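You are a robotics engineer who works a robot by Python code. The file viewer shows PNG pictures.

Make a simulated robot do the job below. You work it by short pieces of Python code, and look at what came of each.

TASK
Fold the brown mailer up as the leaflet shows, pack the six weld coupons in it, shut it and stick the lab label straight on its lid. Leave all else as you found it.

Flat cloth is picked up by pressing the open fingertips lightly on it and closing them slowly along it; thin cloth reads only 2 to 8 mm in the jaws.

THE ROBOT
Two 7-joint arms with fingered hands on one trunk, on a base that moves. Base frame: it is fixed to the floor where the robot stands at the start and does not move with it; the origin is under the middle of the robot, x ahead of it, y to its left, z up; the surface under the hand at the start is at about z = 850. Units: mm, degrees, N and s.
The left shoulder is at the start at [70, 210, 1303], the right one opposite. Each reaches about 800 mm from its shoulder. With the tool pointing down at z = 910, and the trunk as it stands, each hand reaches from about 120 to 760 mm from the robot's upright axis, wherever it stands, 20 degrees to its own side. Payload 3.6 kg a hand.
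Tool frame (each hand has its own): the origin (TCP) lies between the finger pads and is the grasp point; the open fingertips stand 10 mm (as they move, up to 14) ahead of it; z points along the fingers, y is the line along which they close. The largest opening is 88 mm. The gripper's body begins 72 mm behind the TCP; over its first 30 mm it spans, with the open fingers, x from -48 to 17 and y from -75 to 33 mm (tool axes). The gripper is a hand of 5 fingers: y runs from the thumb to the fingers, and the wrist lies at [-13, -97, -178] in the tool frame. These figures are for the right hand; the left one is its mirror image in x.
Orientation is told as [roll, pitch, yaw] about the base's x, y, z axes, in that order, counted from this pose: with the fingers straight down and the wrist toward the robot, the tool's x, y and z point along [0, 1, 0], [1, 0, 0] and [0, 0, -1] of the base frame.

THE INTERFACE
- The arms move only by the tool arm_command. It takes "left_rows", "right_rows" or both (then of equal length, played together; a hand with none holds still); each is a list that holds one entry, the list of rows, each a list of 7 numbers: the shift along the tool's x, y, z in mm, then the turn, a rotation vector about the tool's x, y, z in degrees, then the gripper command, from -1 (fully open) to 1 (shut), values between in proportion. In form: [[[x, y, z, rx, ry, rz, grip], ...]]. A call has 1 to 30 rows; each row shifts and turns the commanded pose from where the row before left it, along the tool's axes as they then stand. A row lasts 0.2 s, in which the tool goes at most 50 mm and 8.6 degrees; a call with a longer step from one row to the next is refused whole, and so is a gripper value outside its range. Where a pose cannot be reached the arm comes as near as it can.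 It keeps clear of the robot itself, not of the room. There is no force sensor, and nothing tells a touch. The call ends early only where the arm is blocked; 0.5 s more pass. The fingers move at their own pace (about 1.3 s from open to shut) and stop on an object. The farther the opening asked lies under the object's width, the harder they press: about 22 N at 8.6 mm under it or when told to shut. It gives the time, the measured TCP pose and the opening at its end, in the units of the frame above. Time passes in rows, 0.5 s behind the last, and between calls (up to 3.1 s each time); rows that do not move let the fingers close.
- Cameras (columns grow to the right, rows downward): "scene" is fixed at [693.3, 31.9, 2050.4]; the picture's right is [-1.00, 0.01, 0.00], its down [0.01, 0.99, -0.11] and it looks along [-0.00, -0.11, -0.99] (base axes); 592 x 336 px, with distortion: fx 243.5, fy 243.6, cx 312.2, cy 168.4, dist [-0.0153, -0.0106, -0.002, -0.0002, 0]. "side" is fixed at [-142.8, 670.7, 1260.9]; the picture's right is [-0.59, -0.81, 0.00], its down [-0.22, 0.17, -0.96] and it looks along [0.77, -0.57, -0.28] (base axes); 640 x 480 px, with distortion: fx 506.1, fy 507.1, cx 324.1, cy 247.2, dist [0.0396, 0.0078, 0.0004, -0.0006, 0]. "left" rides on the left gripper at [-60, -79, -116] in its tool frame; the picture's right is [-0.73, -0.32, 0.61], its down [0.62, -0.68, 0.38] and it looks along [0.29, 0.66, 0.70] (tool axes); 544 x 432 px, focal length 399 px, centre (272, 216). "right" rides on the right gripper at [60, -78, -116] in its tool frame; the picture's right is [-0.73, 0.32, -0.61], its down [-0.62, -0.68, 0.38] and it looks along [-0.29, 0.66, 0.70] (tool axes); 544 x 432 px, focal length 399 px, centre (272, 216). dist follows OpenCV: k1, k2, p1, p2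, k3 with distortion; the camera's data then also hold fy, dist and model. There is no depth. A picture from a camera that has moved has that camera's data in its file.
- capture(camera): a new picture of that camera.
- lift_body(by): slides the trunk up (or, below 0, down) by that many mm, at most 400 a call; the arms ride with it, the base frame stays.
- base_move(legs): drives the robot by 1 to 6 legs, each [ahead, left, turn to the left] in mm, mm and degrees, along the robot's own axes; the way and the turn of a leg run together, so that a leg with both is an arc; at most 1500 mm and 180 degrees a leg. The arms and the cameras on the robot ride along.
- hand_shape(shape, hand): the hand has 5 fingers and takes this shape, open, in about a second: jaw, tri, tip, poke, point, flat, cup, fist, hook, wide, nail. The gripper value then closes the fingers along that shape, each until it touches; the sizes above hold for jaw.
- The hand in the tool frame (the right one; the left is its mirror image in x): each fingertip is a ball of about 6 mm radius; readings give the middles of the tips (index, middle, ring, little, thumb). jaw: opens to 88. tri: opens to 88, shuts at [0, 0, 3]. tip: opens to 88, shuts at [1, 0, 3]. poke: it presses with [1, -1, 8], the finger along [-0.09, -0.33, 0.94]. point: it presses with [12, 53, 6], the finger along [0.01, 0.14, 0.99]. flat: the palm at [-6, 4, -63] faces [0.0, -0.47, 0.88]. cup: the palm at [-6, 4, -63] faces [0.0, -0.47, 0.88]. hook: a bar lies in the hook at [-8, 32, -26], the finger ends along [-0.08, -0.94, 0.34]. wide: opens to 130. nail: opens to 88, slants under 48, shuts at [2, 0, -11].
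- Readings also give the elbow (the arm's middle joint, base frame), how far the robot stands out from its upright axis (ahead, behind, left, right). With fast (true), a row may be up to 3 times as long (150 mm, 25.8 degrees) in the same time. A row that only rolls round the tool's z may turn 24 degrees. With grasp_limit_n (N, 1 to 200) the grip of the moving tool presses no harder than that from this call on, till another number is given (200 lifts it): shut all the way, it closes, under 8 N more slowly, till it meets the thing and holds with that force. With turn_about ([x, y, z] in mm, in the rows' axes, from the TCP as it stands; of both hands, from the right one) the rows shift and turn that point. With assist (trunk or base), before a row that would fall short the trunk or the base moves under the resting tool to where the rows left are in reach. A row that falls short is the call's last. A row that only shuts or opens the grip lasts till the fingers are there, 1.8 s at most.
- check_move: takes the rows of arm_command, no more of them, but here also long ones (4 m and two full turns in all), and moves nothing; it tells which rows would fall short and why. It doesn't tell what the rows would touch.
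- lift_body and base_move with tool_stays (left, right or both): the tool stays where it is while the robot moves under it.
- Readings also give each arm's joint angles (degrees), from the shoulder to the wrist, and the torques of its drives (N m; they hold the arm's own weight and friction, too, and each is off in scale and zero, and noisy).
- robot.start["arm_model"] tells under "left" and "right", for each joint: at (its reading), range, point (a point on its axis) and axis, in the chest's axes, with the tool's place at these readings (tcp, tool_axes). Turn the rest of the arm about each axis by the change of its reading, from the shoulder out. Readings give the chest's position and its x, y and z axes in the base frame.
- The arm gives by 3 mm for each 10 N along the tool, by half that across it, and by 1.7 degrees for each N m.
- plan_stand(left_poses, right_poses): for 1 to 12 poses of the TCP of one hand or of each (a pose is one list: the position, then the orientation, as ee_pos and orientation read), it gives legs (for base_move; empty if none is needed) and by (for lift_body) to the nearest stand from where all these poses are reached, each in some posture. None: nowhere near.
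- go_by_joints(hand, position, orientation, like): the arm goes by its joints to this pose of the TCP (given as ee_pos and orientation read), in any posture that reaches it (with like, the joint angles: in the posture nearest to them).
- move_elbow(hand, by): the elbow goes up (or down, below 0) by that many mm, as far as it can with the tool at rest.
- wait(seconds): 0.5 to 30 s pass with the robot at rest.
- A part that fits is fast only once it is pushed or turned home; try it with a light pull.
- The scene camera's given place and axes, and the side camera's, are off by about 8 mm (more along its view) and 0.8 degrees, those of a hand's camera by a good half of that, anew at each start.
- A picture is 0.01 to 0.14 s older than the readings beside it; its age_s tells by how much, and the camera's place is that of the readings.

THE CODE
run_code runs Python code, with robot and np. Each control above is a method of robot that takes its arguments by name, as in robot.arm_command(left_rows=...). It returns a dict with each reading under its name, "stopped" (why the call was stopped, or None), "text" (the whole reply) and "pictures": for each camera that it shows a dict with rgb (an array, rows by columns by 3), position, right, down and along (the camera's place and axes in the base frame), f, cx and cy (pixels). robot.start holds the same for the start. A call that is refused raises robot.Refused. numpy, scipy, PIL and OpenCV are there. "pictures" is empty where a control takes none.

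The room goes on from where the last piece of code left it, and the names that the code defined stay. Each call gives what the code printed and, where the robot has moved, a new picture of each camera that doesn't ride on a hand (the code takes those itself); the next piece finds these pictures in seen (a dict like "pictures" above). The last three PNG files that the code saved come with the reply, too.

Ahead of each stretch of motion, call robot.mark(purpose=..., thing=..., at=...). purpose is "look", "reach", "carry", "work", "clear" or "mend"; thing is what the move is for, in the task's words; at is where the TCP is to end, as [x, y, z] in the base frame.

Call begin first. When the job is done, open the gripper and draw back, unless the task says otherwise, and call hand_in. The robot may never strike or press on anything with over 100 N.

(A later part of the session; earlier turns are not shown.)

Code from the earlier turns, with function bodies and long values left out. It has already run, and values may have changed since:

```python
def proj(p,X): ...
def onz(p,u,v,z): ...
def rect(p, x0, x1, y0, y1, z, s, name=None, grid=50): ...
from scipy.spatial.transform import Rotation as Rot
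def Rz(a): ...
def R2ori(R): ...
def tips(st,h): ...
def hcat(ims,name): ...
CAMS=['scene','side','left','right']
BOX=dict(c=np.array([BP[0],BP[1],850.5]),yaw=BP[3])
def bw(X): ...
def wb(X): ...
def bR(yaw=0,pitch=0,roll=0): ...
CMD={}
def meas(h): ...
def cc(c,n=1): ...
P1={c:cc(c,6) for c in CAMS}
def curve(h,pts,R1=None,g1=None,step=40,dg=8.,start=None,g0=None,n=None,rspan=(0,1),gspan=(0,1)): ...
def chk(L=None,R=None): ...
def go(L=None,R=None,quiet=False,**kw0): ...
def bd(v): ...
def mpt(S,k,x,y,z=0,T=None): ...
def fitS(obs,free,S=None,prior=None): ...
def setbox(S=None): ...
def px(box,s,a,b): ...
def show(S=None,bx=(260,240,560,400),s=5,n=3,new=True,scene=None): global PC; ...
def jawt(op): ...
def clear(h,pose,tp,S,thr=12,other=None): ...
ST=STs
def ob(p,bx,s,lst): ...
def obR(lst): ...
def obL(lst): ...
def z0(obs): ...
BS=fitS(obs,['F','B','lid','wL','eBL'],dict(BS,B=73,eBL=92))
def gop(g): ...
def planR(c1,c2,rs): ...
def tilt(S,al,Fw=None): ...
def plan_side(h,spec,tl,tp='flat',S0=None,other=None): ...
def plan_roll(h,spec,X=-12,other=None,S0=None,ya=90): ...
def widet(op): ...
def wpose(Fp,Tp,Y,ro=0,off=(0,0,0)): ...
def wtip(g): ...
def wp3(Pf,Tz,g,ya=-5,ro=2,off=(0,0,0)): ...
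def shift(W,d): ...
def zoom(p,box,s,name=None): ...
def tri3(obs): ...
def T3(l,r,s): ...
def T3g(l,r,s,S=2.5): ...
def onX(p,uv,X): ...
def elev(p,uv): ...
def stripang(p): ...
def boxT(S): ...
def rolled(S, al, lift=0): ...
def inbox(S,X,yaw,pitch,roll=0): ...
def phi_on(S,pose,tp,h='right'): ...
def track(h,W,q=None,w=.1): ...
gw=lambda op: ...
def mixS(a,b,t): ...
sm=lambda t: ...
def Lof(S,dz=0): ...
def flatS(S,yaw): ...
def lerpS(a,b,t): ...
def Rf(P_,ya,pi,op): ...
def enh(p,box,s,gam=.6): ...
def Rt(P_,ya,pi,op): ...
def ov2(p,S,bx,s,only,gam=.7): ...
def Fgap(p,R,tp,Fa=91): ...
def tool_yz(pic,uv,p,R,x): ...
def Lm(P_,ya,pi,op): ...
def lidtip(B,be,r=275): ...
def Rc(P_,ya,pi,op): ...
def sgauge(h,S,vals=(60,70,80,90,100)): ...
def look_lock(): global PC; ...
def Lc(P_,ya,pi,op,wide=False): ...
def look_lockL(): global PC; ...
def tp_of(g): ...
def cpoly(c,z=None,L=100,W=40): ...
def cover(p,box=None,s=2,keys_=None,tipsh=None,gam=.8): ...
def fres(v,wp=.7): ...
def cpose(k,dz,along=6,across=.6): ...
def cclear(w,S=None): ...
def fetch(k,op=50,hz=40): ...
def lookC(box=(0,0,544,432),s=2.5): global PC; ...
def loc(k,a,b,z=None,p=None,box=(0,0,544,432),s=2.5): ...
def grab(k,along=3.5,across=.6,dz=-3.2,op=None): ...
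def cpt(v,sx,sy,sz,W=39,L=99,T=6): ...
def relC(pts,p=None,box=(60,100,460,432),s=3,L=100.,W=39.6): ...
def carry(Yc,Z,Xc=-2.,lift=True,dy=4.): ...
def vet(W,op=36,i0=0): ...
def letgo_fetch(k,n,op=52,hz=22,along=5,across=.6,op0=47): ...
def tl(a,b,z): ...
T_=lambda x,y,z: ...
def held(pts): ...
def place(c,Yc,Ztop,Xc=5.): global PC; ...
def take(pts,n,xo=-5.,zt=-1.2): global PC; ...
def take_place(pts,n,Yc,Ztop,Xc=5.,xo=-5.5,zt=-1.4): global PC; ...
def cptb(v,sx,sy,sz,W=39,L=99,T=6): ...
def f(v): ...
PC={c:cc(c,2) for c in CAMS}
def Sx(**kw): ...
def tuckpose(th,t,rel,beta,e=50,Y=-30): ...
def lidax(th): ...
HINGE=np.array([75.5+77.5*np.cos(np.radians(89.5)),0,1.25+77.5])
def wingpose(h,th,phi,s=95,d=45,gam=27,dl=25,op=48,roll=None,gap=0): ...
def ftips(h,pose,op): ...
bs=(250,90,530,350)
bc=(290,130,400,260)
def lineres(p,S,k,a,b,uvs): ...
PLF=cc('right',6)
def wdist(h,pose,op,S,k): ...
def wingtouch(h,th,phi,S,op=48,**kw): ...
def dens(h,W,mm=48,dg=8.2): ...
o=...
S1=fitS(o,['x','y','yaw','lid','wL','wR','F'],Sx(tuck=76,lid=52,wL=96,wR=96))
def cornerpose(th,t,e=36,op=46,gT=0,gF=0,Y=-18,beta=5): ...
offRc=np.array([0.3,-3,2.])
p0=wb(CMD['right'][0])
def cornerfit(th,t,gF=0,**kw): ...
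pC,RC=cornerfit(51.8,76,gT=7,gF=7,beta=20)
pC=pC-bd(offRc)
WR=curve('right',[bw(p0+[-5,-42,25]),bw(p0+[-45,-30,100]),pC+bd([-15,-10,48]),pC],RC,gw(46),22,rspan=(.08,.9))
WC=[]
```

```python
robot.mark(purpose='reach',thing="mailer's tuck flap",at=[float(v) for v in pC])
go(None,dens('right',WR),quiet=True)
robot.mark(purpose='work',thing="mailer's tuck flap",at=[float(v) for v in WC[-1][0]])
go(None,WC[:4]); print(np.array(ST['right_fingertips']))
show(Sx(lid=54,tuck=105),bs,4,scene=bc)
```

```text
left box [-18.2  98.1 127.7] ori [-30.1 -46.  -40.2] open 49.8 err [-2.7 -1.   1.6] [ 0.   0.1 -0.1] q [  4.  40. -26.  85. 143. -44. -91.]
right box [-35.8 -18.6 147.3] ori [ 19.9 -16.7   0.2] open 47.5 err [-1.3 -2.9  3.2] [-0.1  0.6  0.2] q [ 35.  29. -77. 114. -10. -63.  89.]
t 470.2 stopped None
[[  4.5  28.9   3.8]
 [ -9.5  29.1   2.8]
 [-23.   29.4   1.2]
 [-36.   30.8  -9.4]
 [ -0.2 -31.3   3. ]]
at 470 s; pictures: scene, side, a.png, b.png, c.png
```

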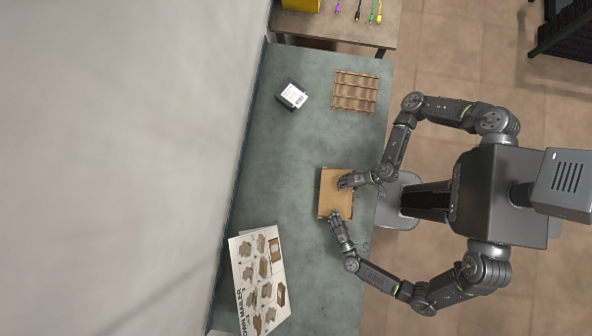

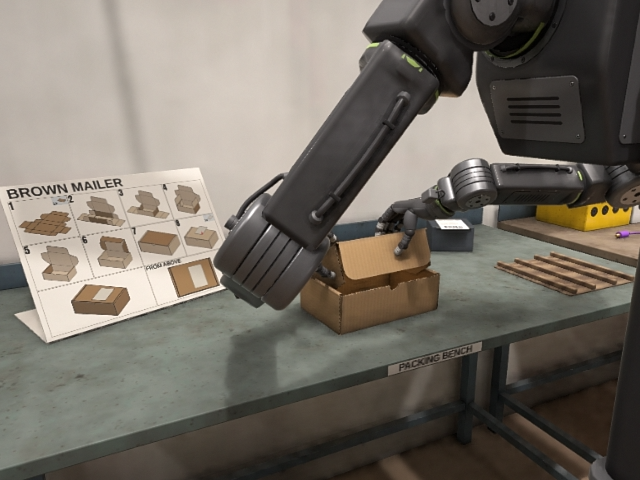

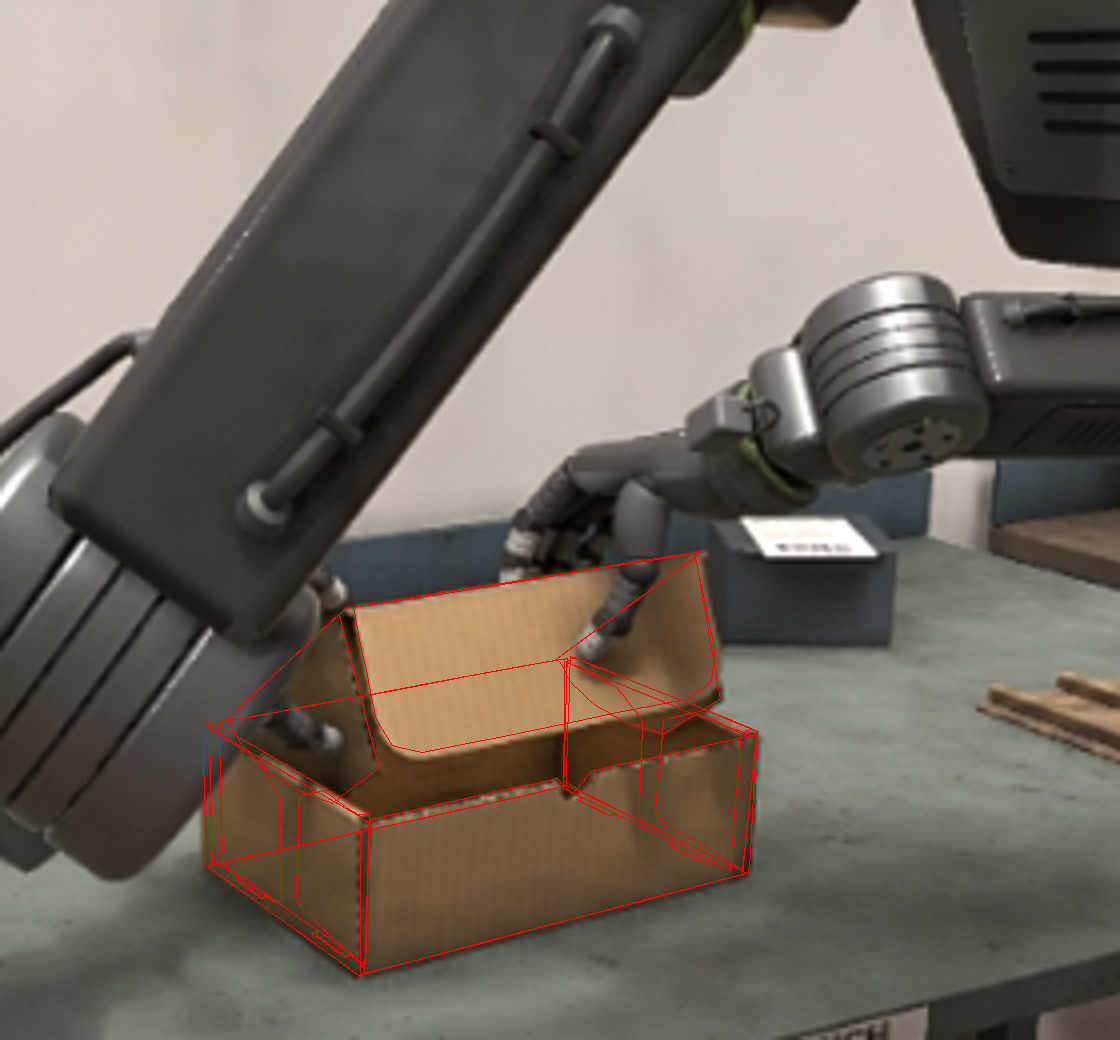

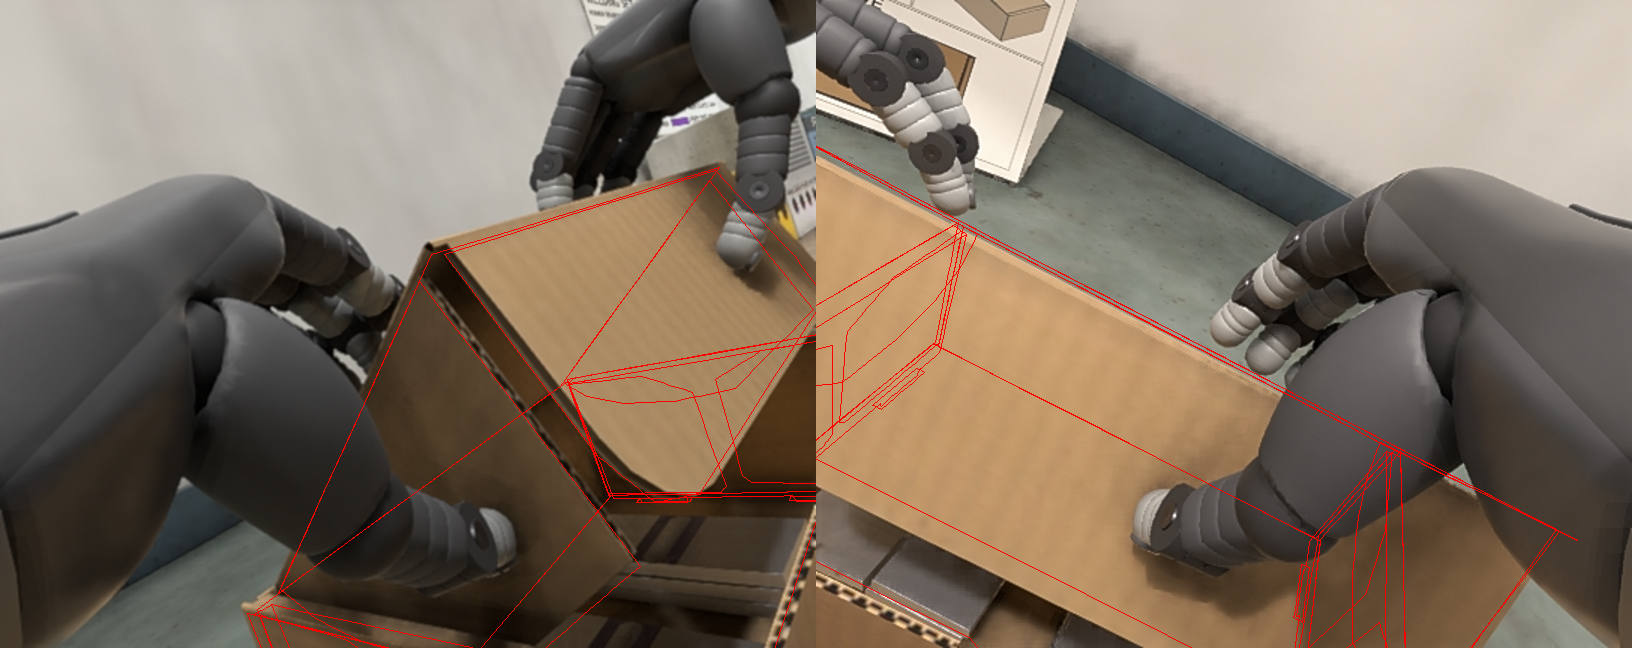

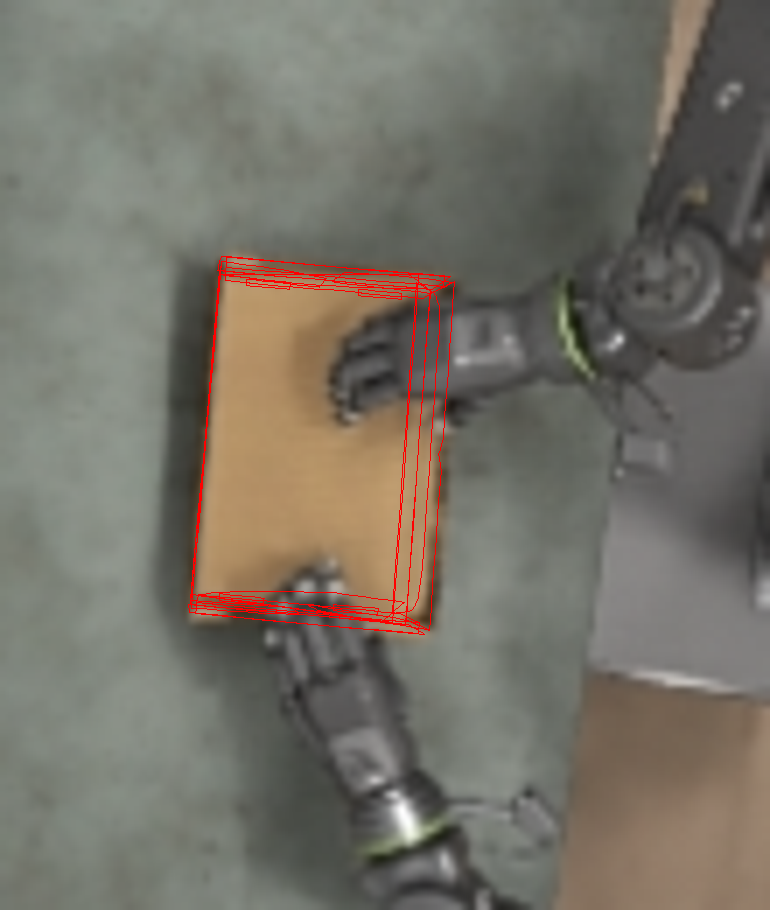

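```python
pl=wb(CMD['left'][0])
WL=curve('left',[bw(pl+[0,35,10]),bw((-10,175,160))],bR(-62,-28),gw(48),18,rspan=(.15,1))
for w in WL: print(wb(w[0]),clear('left',w[:2],jawt(48),Sx(lid=55,tuck=104),10))
WC2=[WC[3]]+shift(WC[4:],(2,0,-2.5))
if 'every row' in chk(WL,WC2)['text']:
    robot.mark(purpose='work',thing="mailer's lid",at=[float(v) for v in WC2[-1][0]])
    go(WL,WC2); print(np.array(ST['right_fingertips']))
    show(Sx(lid=69.5,tuck=105,wL=89),bs,4,scene=bc)
```

```text
[-15.2 115.1 131.2] lid:index2 6,middle2 10 | wL:index2 9,middle2 10
[-14.4 130.6 137.3] 
[-13.3 145.7 144.3] 
[-11.8 160.5 151.9] 
[-10. 175. 160.] 
5 rows: every row is in reach
left fingertips at the last pose, as now bent (base frame): [[607.0, 156.0, 1022.0], [620.0, 162.0, 1023.0], [633.0, 168.0, 1026.0], [644.0, 176.0, 1035.0], [593.0, 210.0, 994.0]]
right fingertips at the last pose, as now bent (base frame): [[571.0, 1.0, 976.0], [572.0, -13.0, 972.0], [573.0, -27.0, 970.0], [569.0, -42.0, 976.0], [521.0, 1.0, 943.0]]
left box [-10.8 172.1 161.9] ori [  0.  -28.  -61.8] open 48.2 err [-0.8 -2.9  1.9] [ 0.  -0.   0.2] q [  9.  62. -33. 102. 123. -32. -76.]
right box [-47.3 -17.4 111.5] ori [ 19.9 -32.1   0.4] open 45.6 err [-1.5 -1.7  2. ] [-0.1  0.6  0.4] q [ 24.  28. -79. 107. -43. -55. 102.]
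t 472.0 stopped None
[[  4.5  28.9   3.8]
 [ -9.5  29.1   2.8]
 [-22.9  29.7  -0.2]
 [-36.   30.8  -9.4]
 [  0.2 -29.7   2. ]]
at 472 s; pictures: scene, side, a.png, b.png, c.png
```

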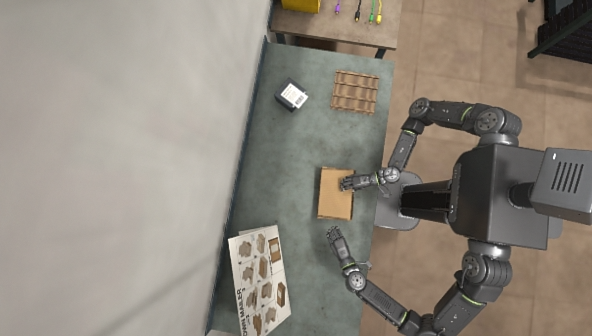

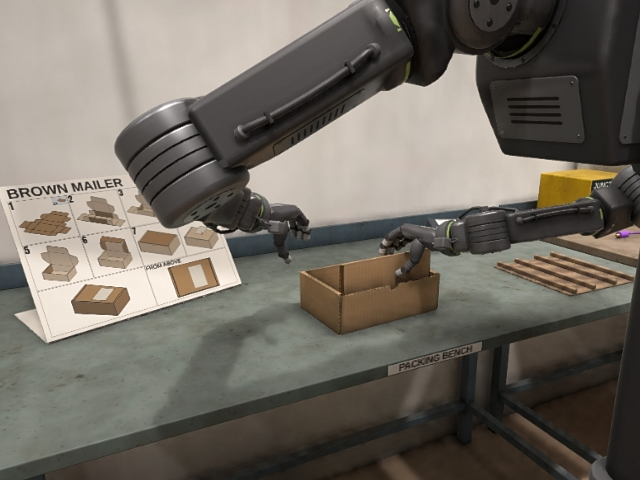

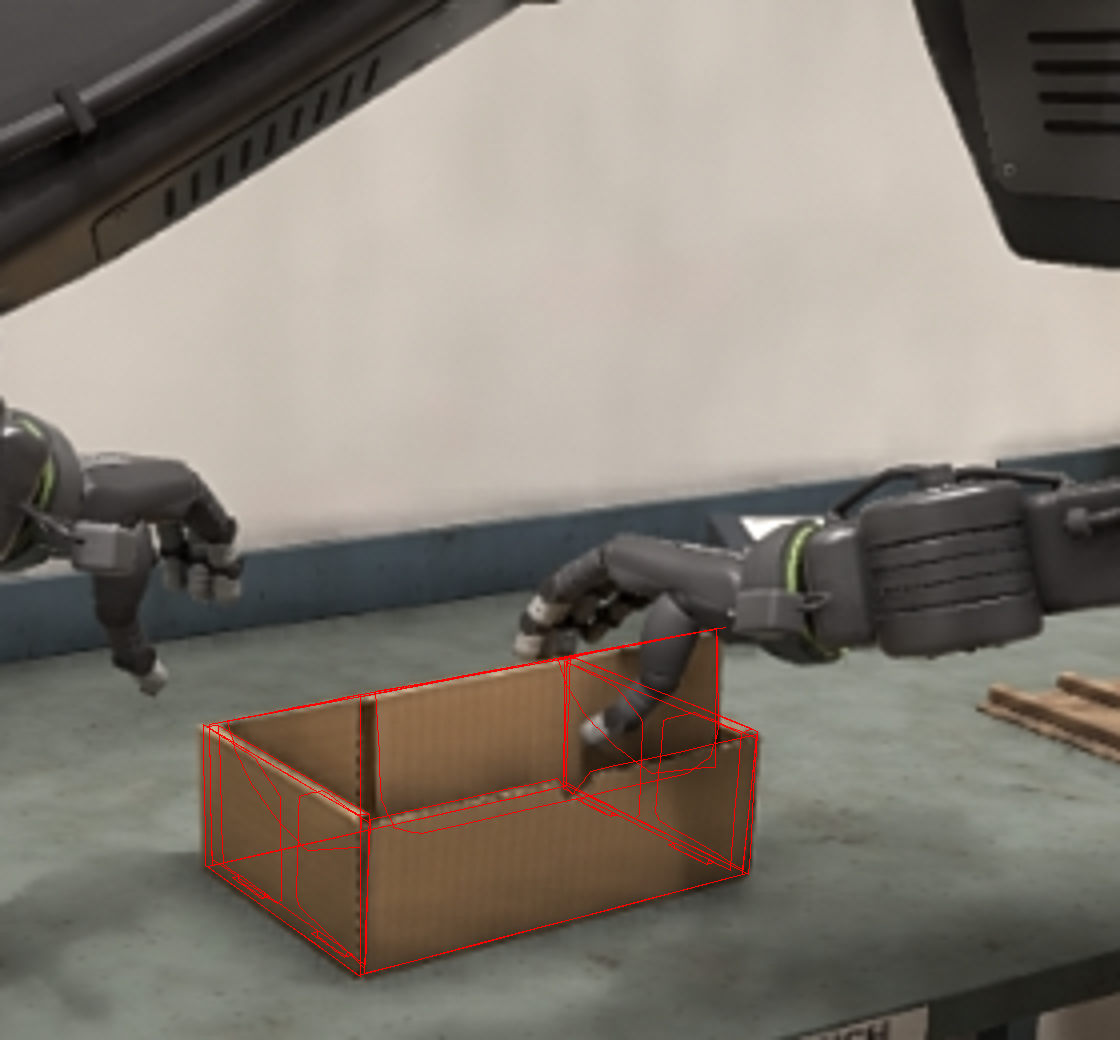

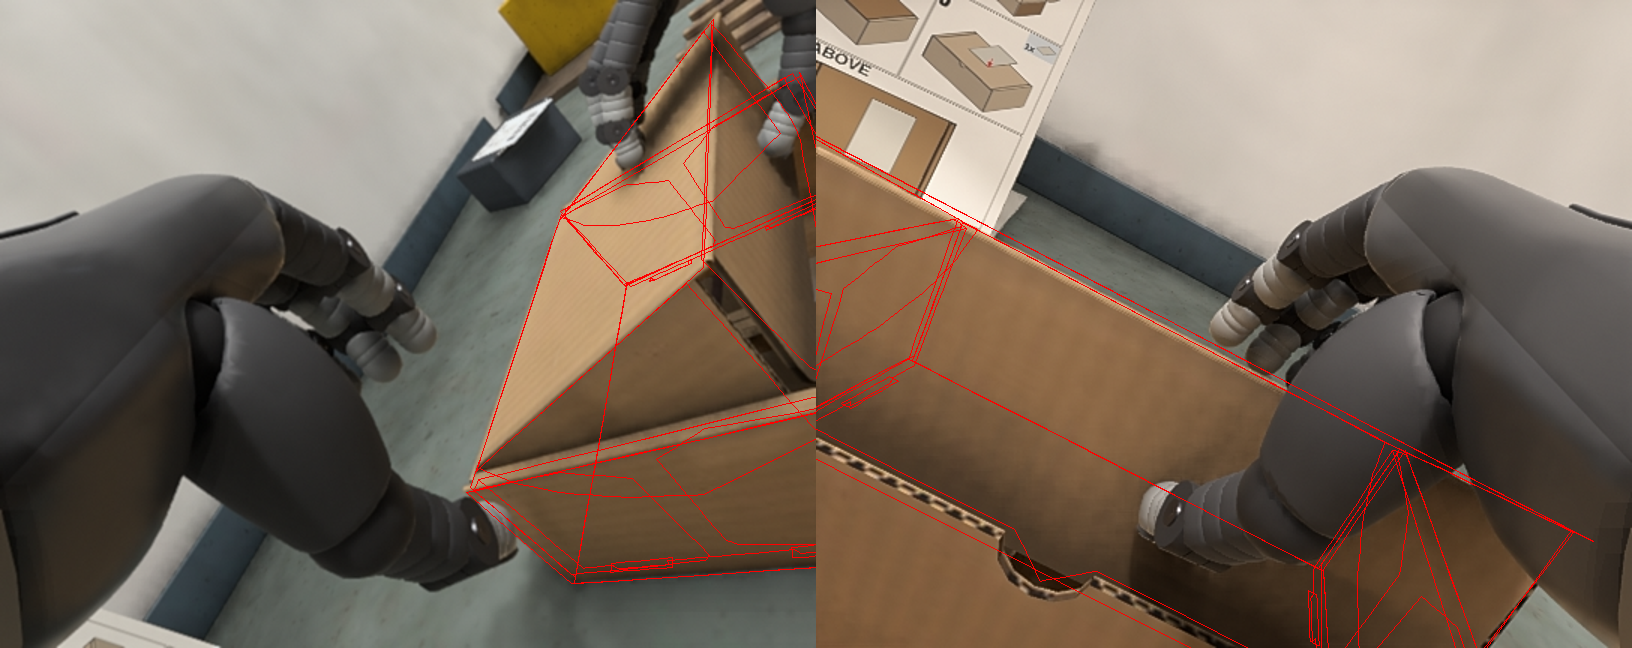

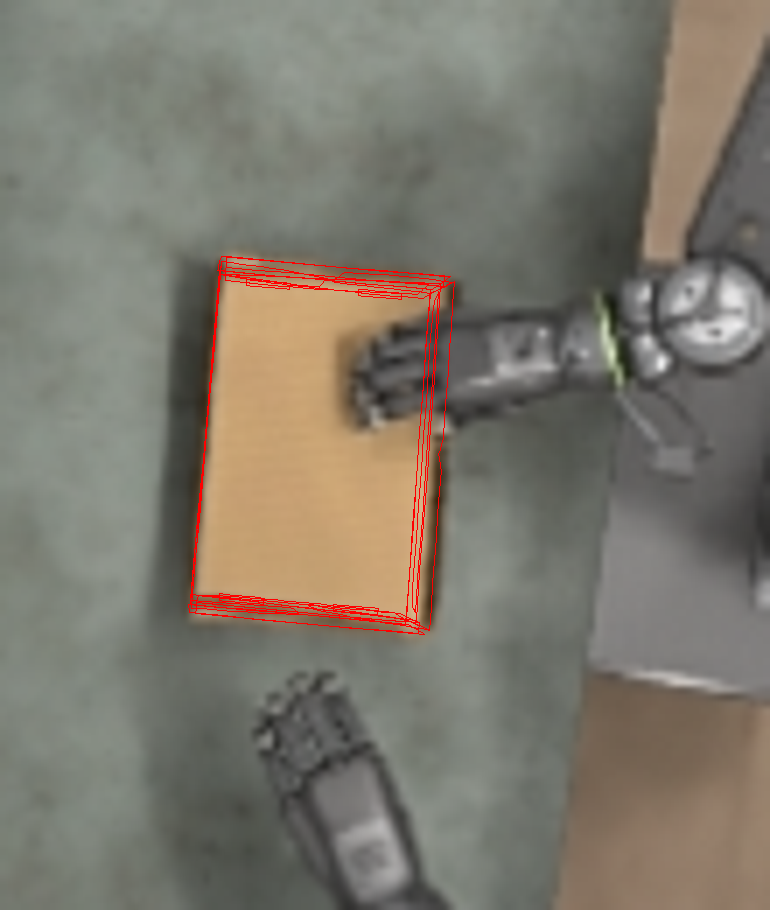

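```python
def lidpress(th,s,pitch,beta,op,Y=-30,gap=0):
    n,sv=lidax(th); R=bR(0,pitch)@Rot.from_euler('y',beta,degrees=True).as_matrix(); tp=jawt(op)
    P_=HINGE+s*sv+(7.25+gap)*n; P_[1]=Y; p=bw(P_)-R@tp[1]
    d=min((x-HINGE)@n-7.25-gap for x in ftips('right',(p,R),op)[:4]); return p-bd(n)*d,R
print([( (wb(x)-HINGE)@lidax(70)[1],wb(x)[1]) for x in tips(ST,'right')])
offRc=np.array([-1.2,-2,2.5]); WP=[]
for th,s_,pi,be,op in [(70,110,-26,18,56),(72,112,-20,16,66),(77,115,-16,14,68),(82,118,-14,12,68),(86,119,-13,10,68),(89.5,120,-12,9,68),(92.3,120,-12,8,68)]:
    p,R=lidpress(th,s_,pi,be,op); WP.append((p-bd(offRc),R,gw(op)))
    print(th,wb(p),clear('right',(p,R),jawt(op),Sx(lid=th+.5,tuck=90,wL=89),14))
if 'every row' in chk(None,WP)['text']:
    robot.mark(purpose='work',thing="mailer's lid",at=[float(v) for v in WP[-1][0]])
    go(None,dens('right',WP)); print(np.array([wb(x) for x in tips(ST,'right')]))
    show(Sx(lid=92,tuck=88,wL=89),bs,4,scene=bc)
```

```text
[(np.float64(107.93121001288041), np.float64(-11.654844804446695)), (np.float64(104.693006205697), np.float64(-25.142006100937753)), (np.float64(102.85331415618968), np.float64(-38.75163691970531)), (np.float64(105.37402128779185), np.float64(-54.21036841385015)), (np.float64(144.07407219902692), np.float64(-16.69156082930896))]
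70 [-57.4 -22.4 114.3] F:thumb2 13 | lid:ring2 0,middle2 1,index2 4 | tuck:thumb2 5
72 [-66.3 -22.2 112.7] lid:ring2 0,middle2 1,index2 4
77 [-74. -22. 106.] lid:ring2 0,middle2 0,index2 4
82 [-79.6 -21.8  97.3] lid:middle2 0,ring2 0,index2 3
86 [-82.  -21.7  89.7] lid:middle2 0,ring2 1,index2 3
89.5 [-83.8 -21.6  83. ] lid:middle2 0,ring2 1,index2 3
92.3 [-84.  -21.5  77. ] lid:middle2 0,ring2 1,index2 3
7 rows: every row is in reach
right fingertips at the last pose, as now bent (base frame): [[537.0, 0.0, 930.0], [536.0, -14.0, 929.0], [535.0, -28.0, 930.0], [533.0, -42.0, 938.0], [480.0, 1.0, 919.0]]
left box [-11.  172.2 161.9] ori [  0.  -28.  -61.8] open 48.2 err [-1.  -2.8  1.9] [ 0.  -0.   0.2] q [  9.  63. -33. 102. 123. -31. -76.]
right box [-82.4 -23.8  78.6] ori [  7.9 -12.2   0.1] open 71.8 err [ 0.4 -4.3  4.1] [-0.1 -0.2  0.1] q [ 28.  24. -81. 110. -16. -74.  85.]
t 473.9 stopped None
[[ -43.   -18.    84.1]
 [ -41.3  -31.6   83. ]
 [ -41.7  -47.8   83.8]
 [ -44.1  -61.1   95.2]
 [-121.8  -23.9   67.6]]
at 474 s; pictures: scene, side, a.png, b.png, c.png
```

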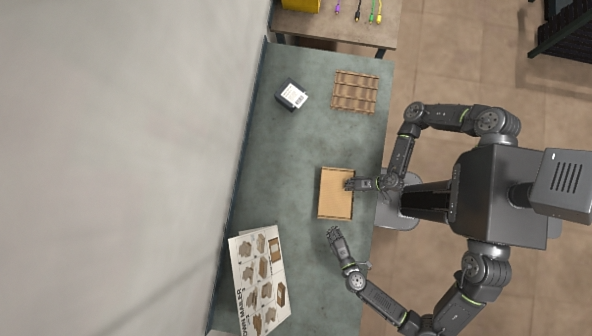

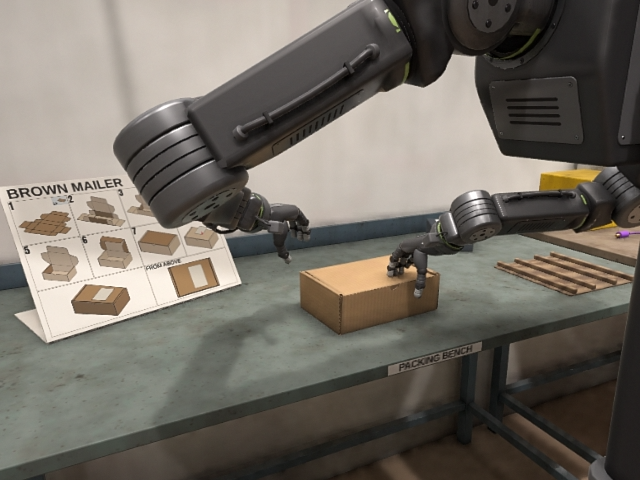

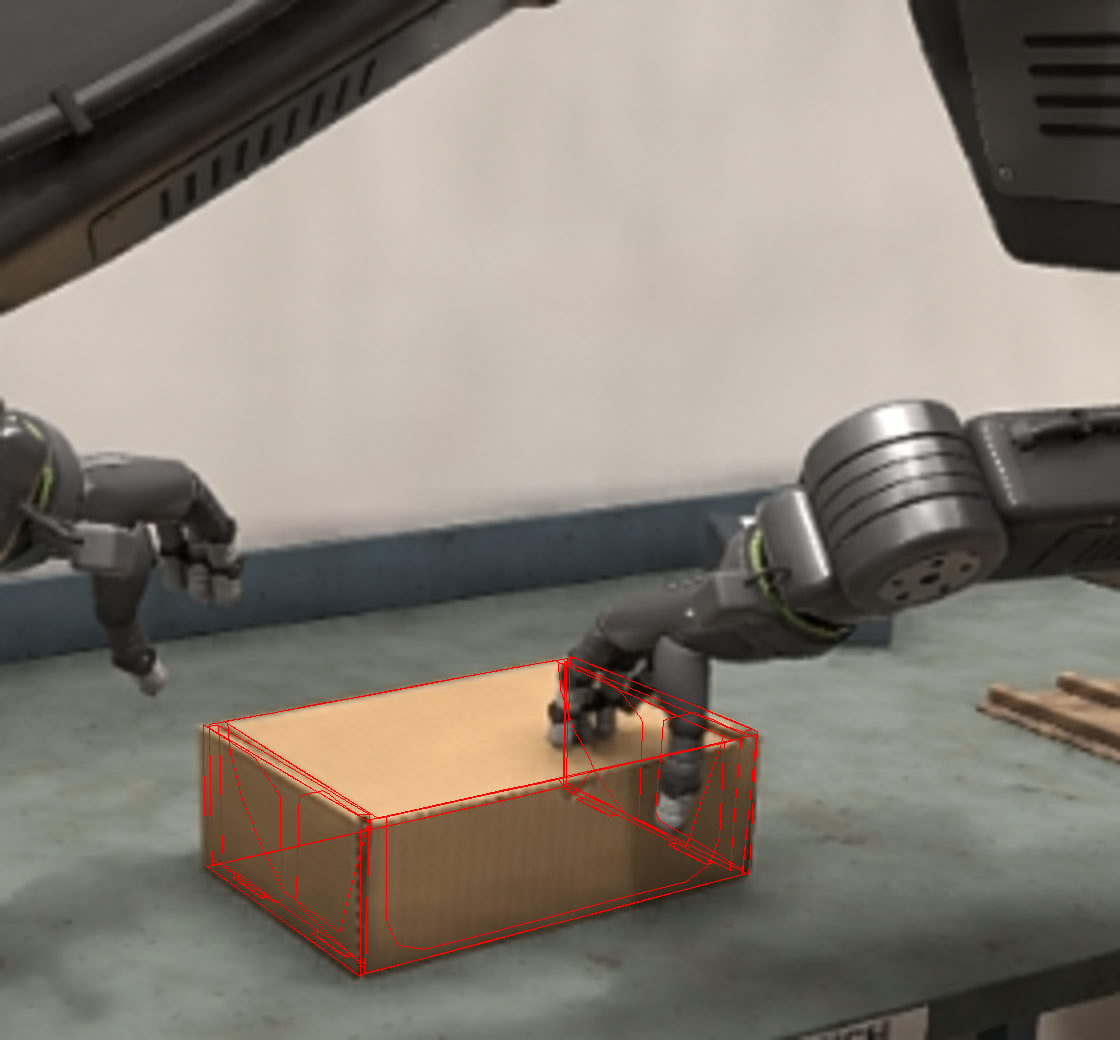

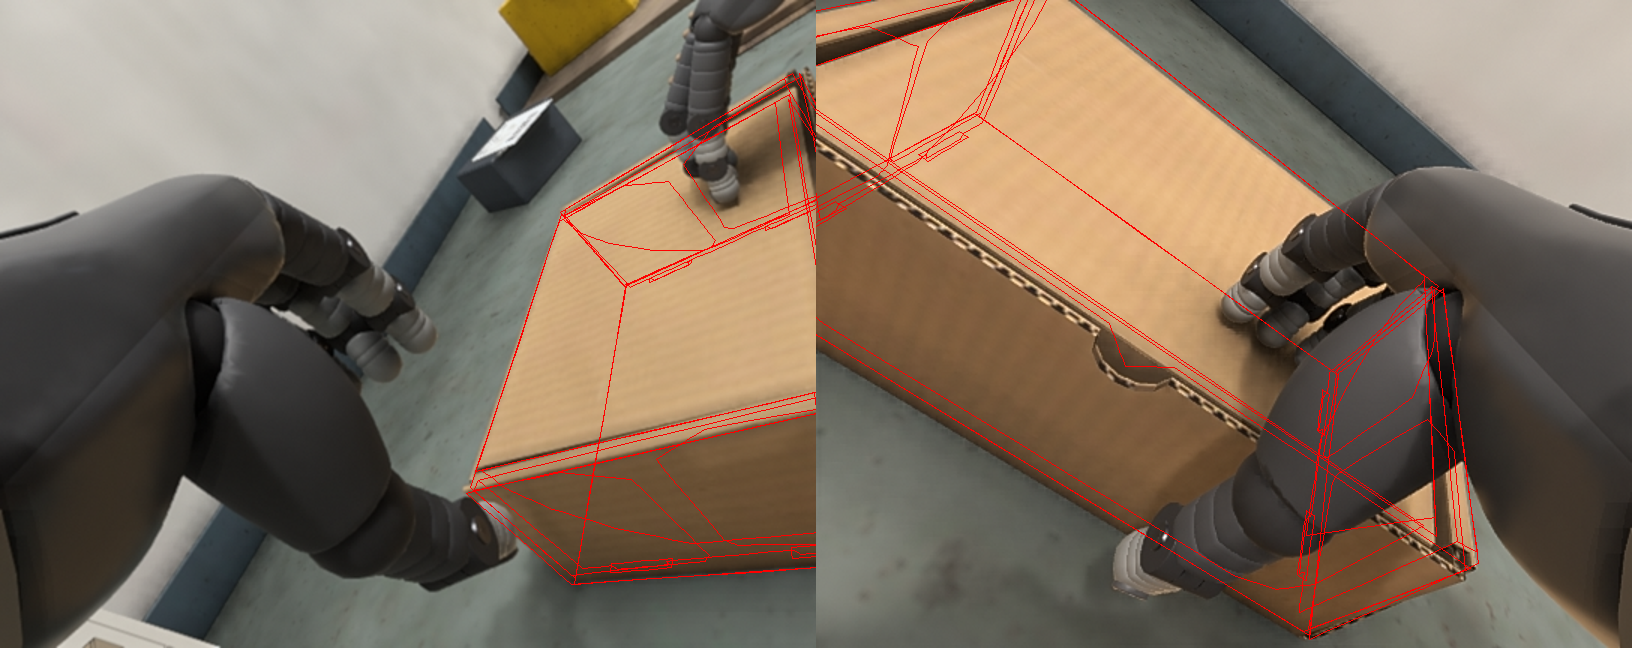

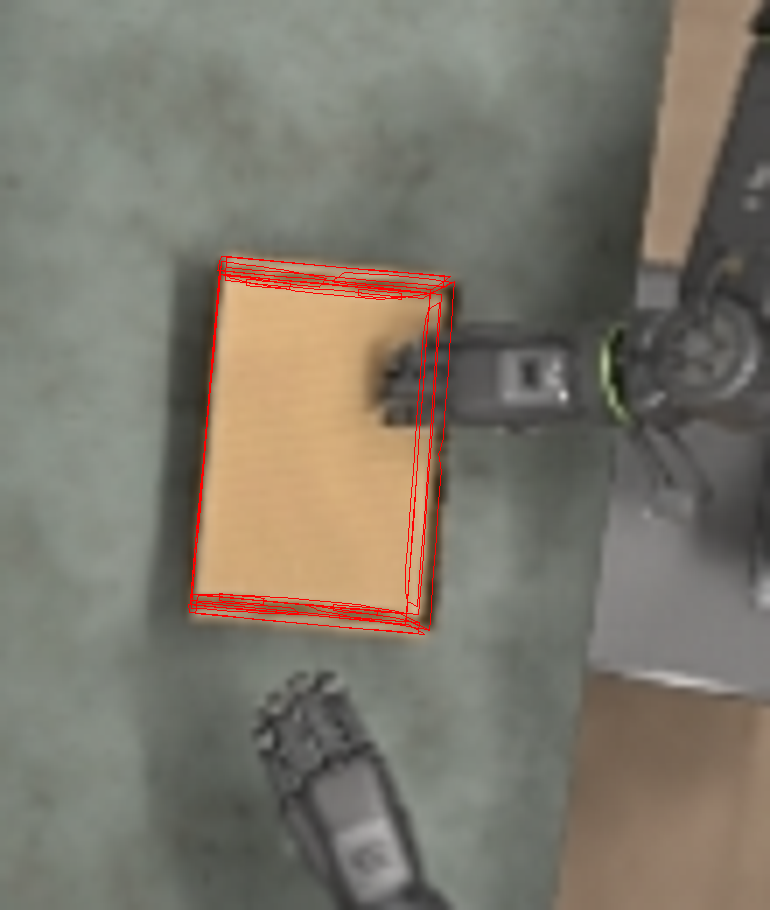

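```python
PC={c:cc(c,5) for c in CAMS}
hcat([enh(PC['side'],(290,240,450,345),6,.8),enh(PC['left'],(290,40,400,160),6,.7)],'a.png')
hcat([enh(P1['right'],(190,60,320,190),7,1.),enh(P1['side'],(415,205,485,260),12,1.)],'b.png')
hcat([rect(PC['scene'],700,860,-570,-410,920,5),rect(P1['right'],700,860,-570,-410,920,5)],'c.png')
```

```text
at 474 s; pictures: a.png, b.png, c.png
```

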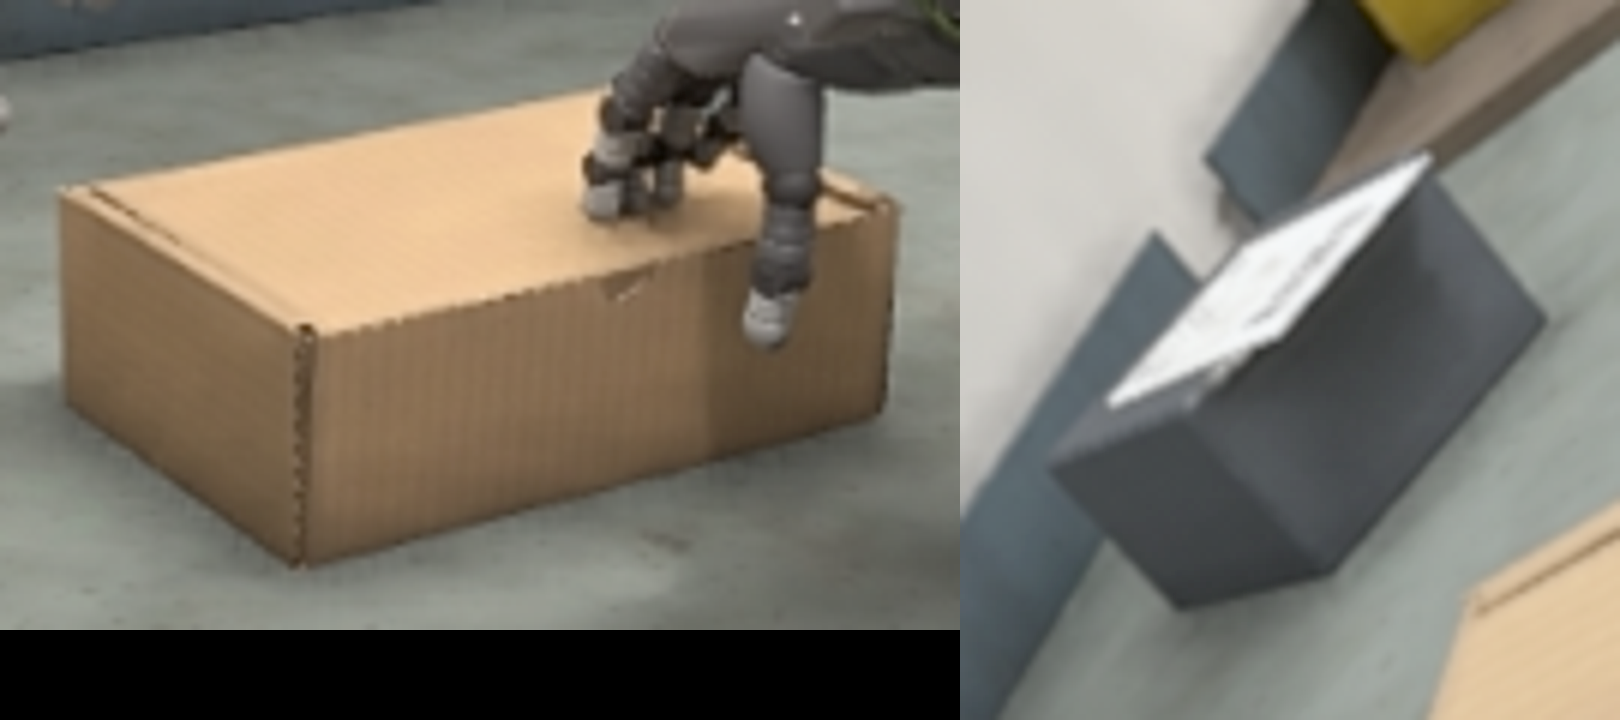

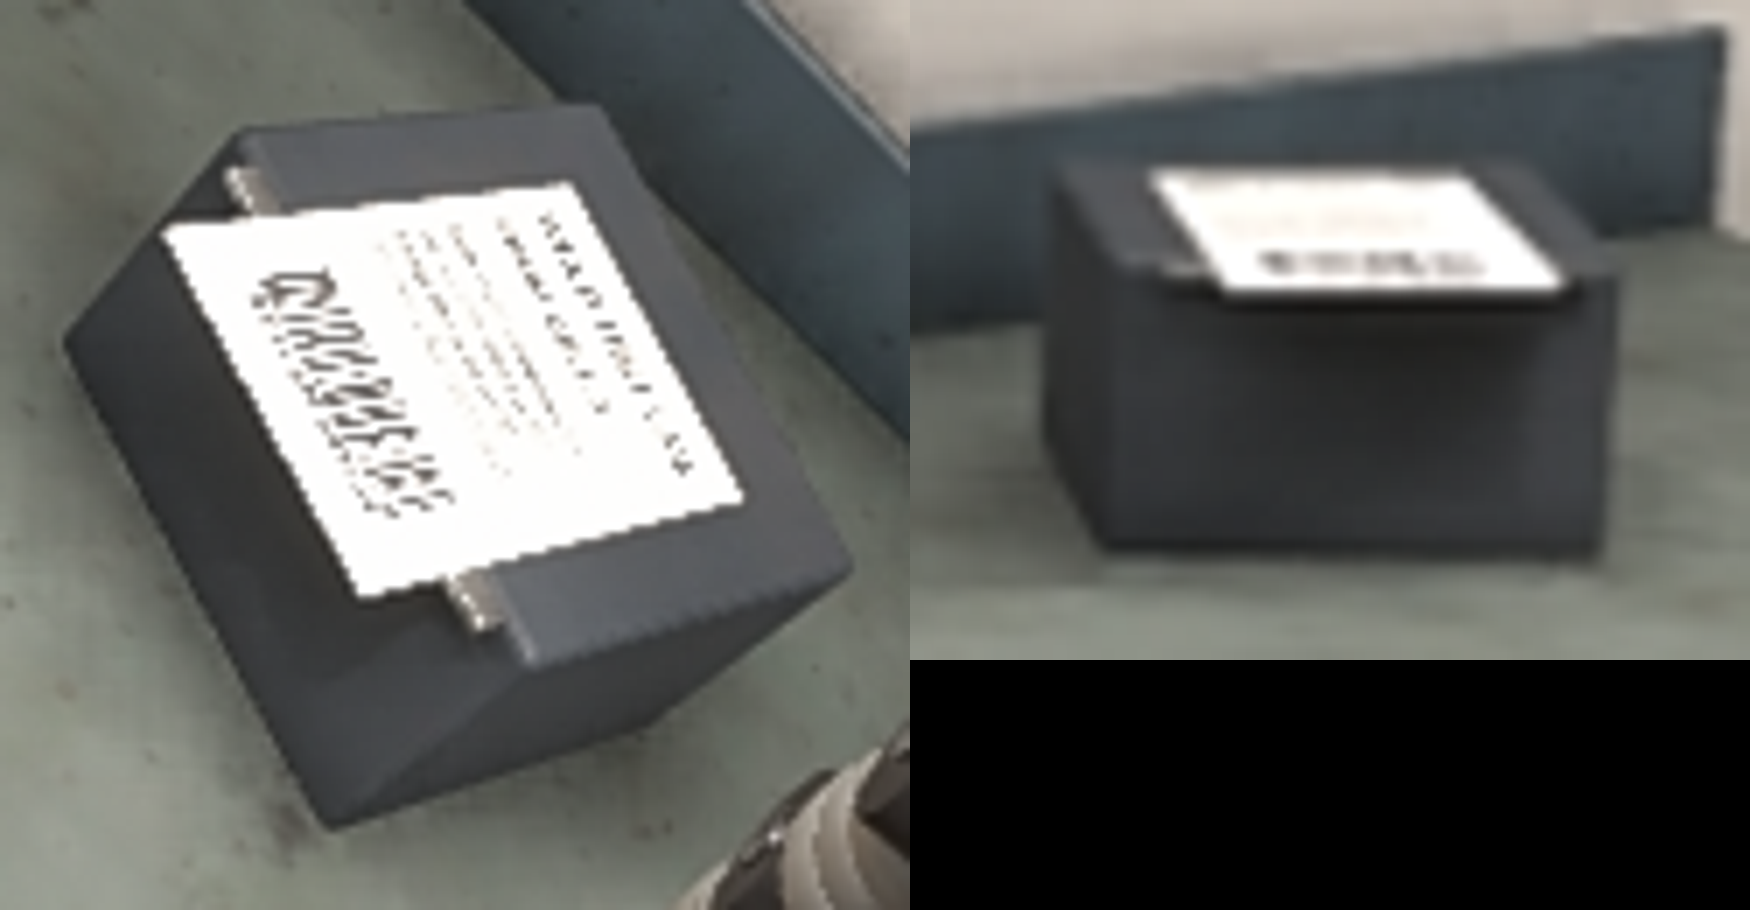

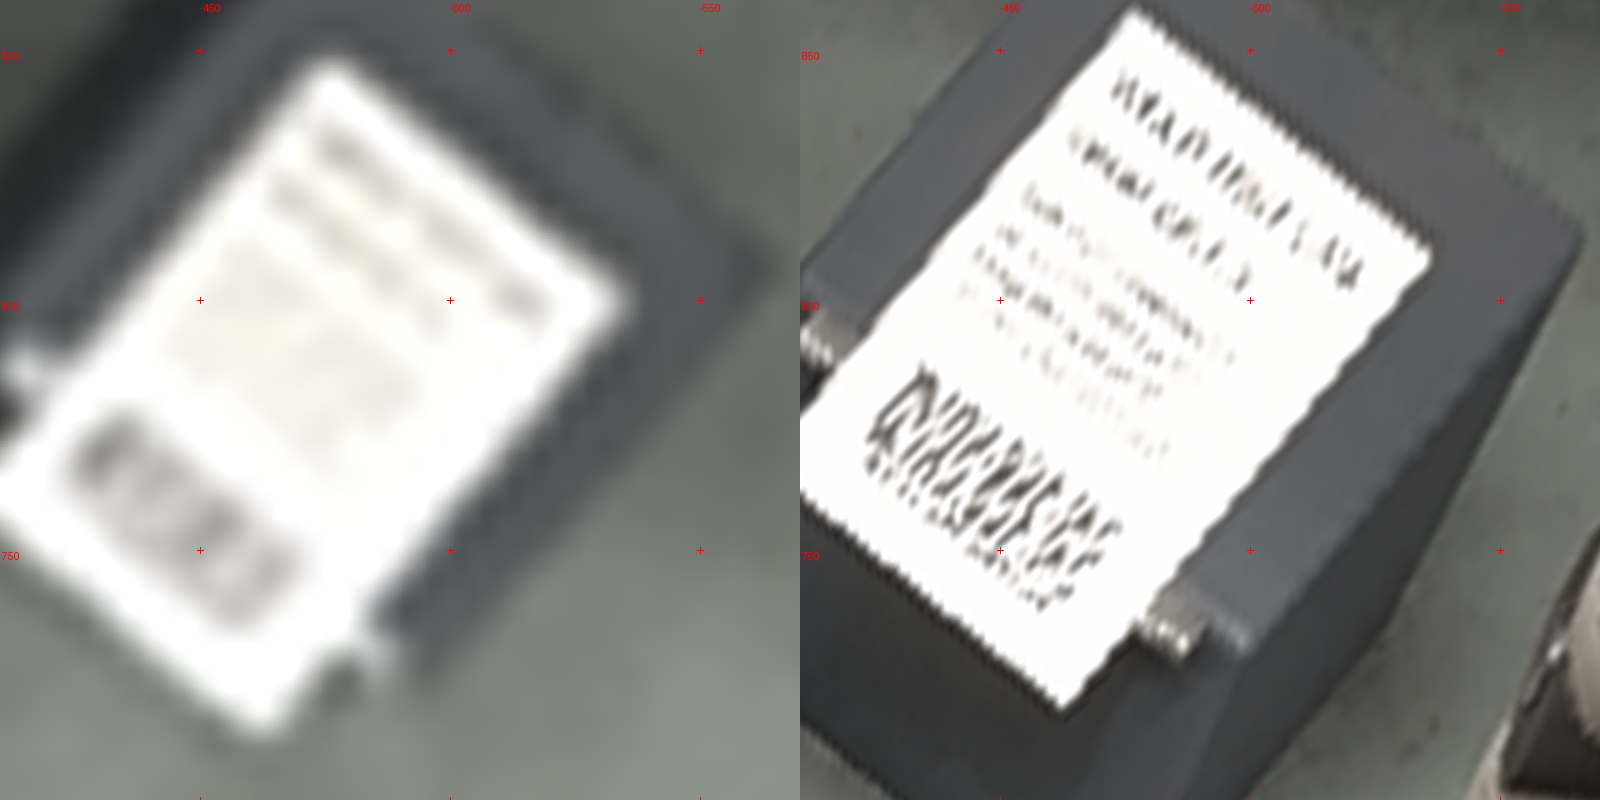

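```python
br=(190,60,320,190); bsd=(415,205,485,260); bl=(290,40,400,160)
sc=lambda x,y: proj(PC['scene'],np.array([x,y,920.]))
LB={}
for k,r_,s_,l_,c_ in [('FL',(162,232),(312,295),(320,338),None),('FR',(360,600),(655,291),(474,153),sc(712.5,-463)),('BR',(745,497),(560,172),(283,243),sc(800.4,-535)),('BL',(572,182),(240,172),(146,405),sc(848,-476))]:
    ob_=[(P1['right'],px(br,7,*r_)),(P1['side'],px(bsd,12,*s_)),(PC['left'],px(bl,6,*l_))]+([(PC['scene'],c_)] if c_ is not None else [])
    LB[k],res=tri3(ob_); print(k,LB[k],res)
for k,r_,s_,l_ in [('topFL',(240,132),(205,268),(232,405)),('topFR',(530,665),(707,270),None),('botFL',(62,342),(190,547),(375,572)),('botFR',(330,832),(692,552),(588,318)),('barL',(228,172),(255,272),(245,378)),('barR',(480,632),None,None)]:
    ob_=[(P1['right'],px(br,7,*r_))]+([(P1['side'],px(bsd,12,*s_))] if s_ else [])+([(PC['left'],px(bl,6,*l_))] if l_ else [])
    if len(ob_)>1: print(k,*tri3(ob_))
    else: print(k,onz(P1['right'],*px(br,7,*r_),LB['FR'][2]-1))
print([np.linalg.norm(LB[a]-LB[b]) for a,b in (('FL','FR'),('BL','BR'),('FL','BL'),('FR','BR'))])
a=(LB['BL']+LB['BR']-LB['FL']-LB['FR'])/2; print(a,np.degrees(np.arctan2(a[1],a[0])))
# leaflet: where the label sits on the lid
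enh(PLF,(0,0,100,110),9,1.).save('a.png')
```

```text
FL [ 760.2 -401.8  924.7] [-0.6  0.6  1.  -0.4 -1.3  0.3]
FR [ 710.2 -460.   926.4] [-0.4  0.4  0.9 -0.3 -1.1  0.4  0.5  0. ]
BR [ 796.8 -530.8  928.9] [-0.3  0.5  0.2 -0.3 -0.9  0.2  0.6 -0.1]
BL [ 847.  -473.3  927.3] [-0.4  0.4  0.6 -0.1 -1.   0.1  0.  -0.1]
topFL [ 796.8 -407.2  924. ] [-0.7  0.8  1.1 -0.7 -1.5  0.4]
topFR [ 728.2 -498.4  921.3] [-0.  0. -0. -0.]
botFL [ 797.  -407.   853.9] [-0.5  0.5  0.9 -0.1 -1.1  0.2]
botFR [ 724.6 -497.7  853.5] [-0.4  0.5  0.3 -0.1 -0.8  0.1]
barL [ 785.8 -408.3  925.5] [ 0.  -0.1  0.2 -0.9  0.5  0.5]
barR [ 723.4 -484.8  925.4]
[np.float64(76.72258283628403), np.float64(76.28278032248085), np.float64(112.51527093699936), np.float64(111.94795982571809)]
[ 86.7 -71.2   2.6] -39.37643298118787
at 474 s; pictures: a.png
```

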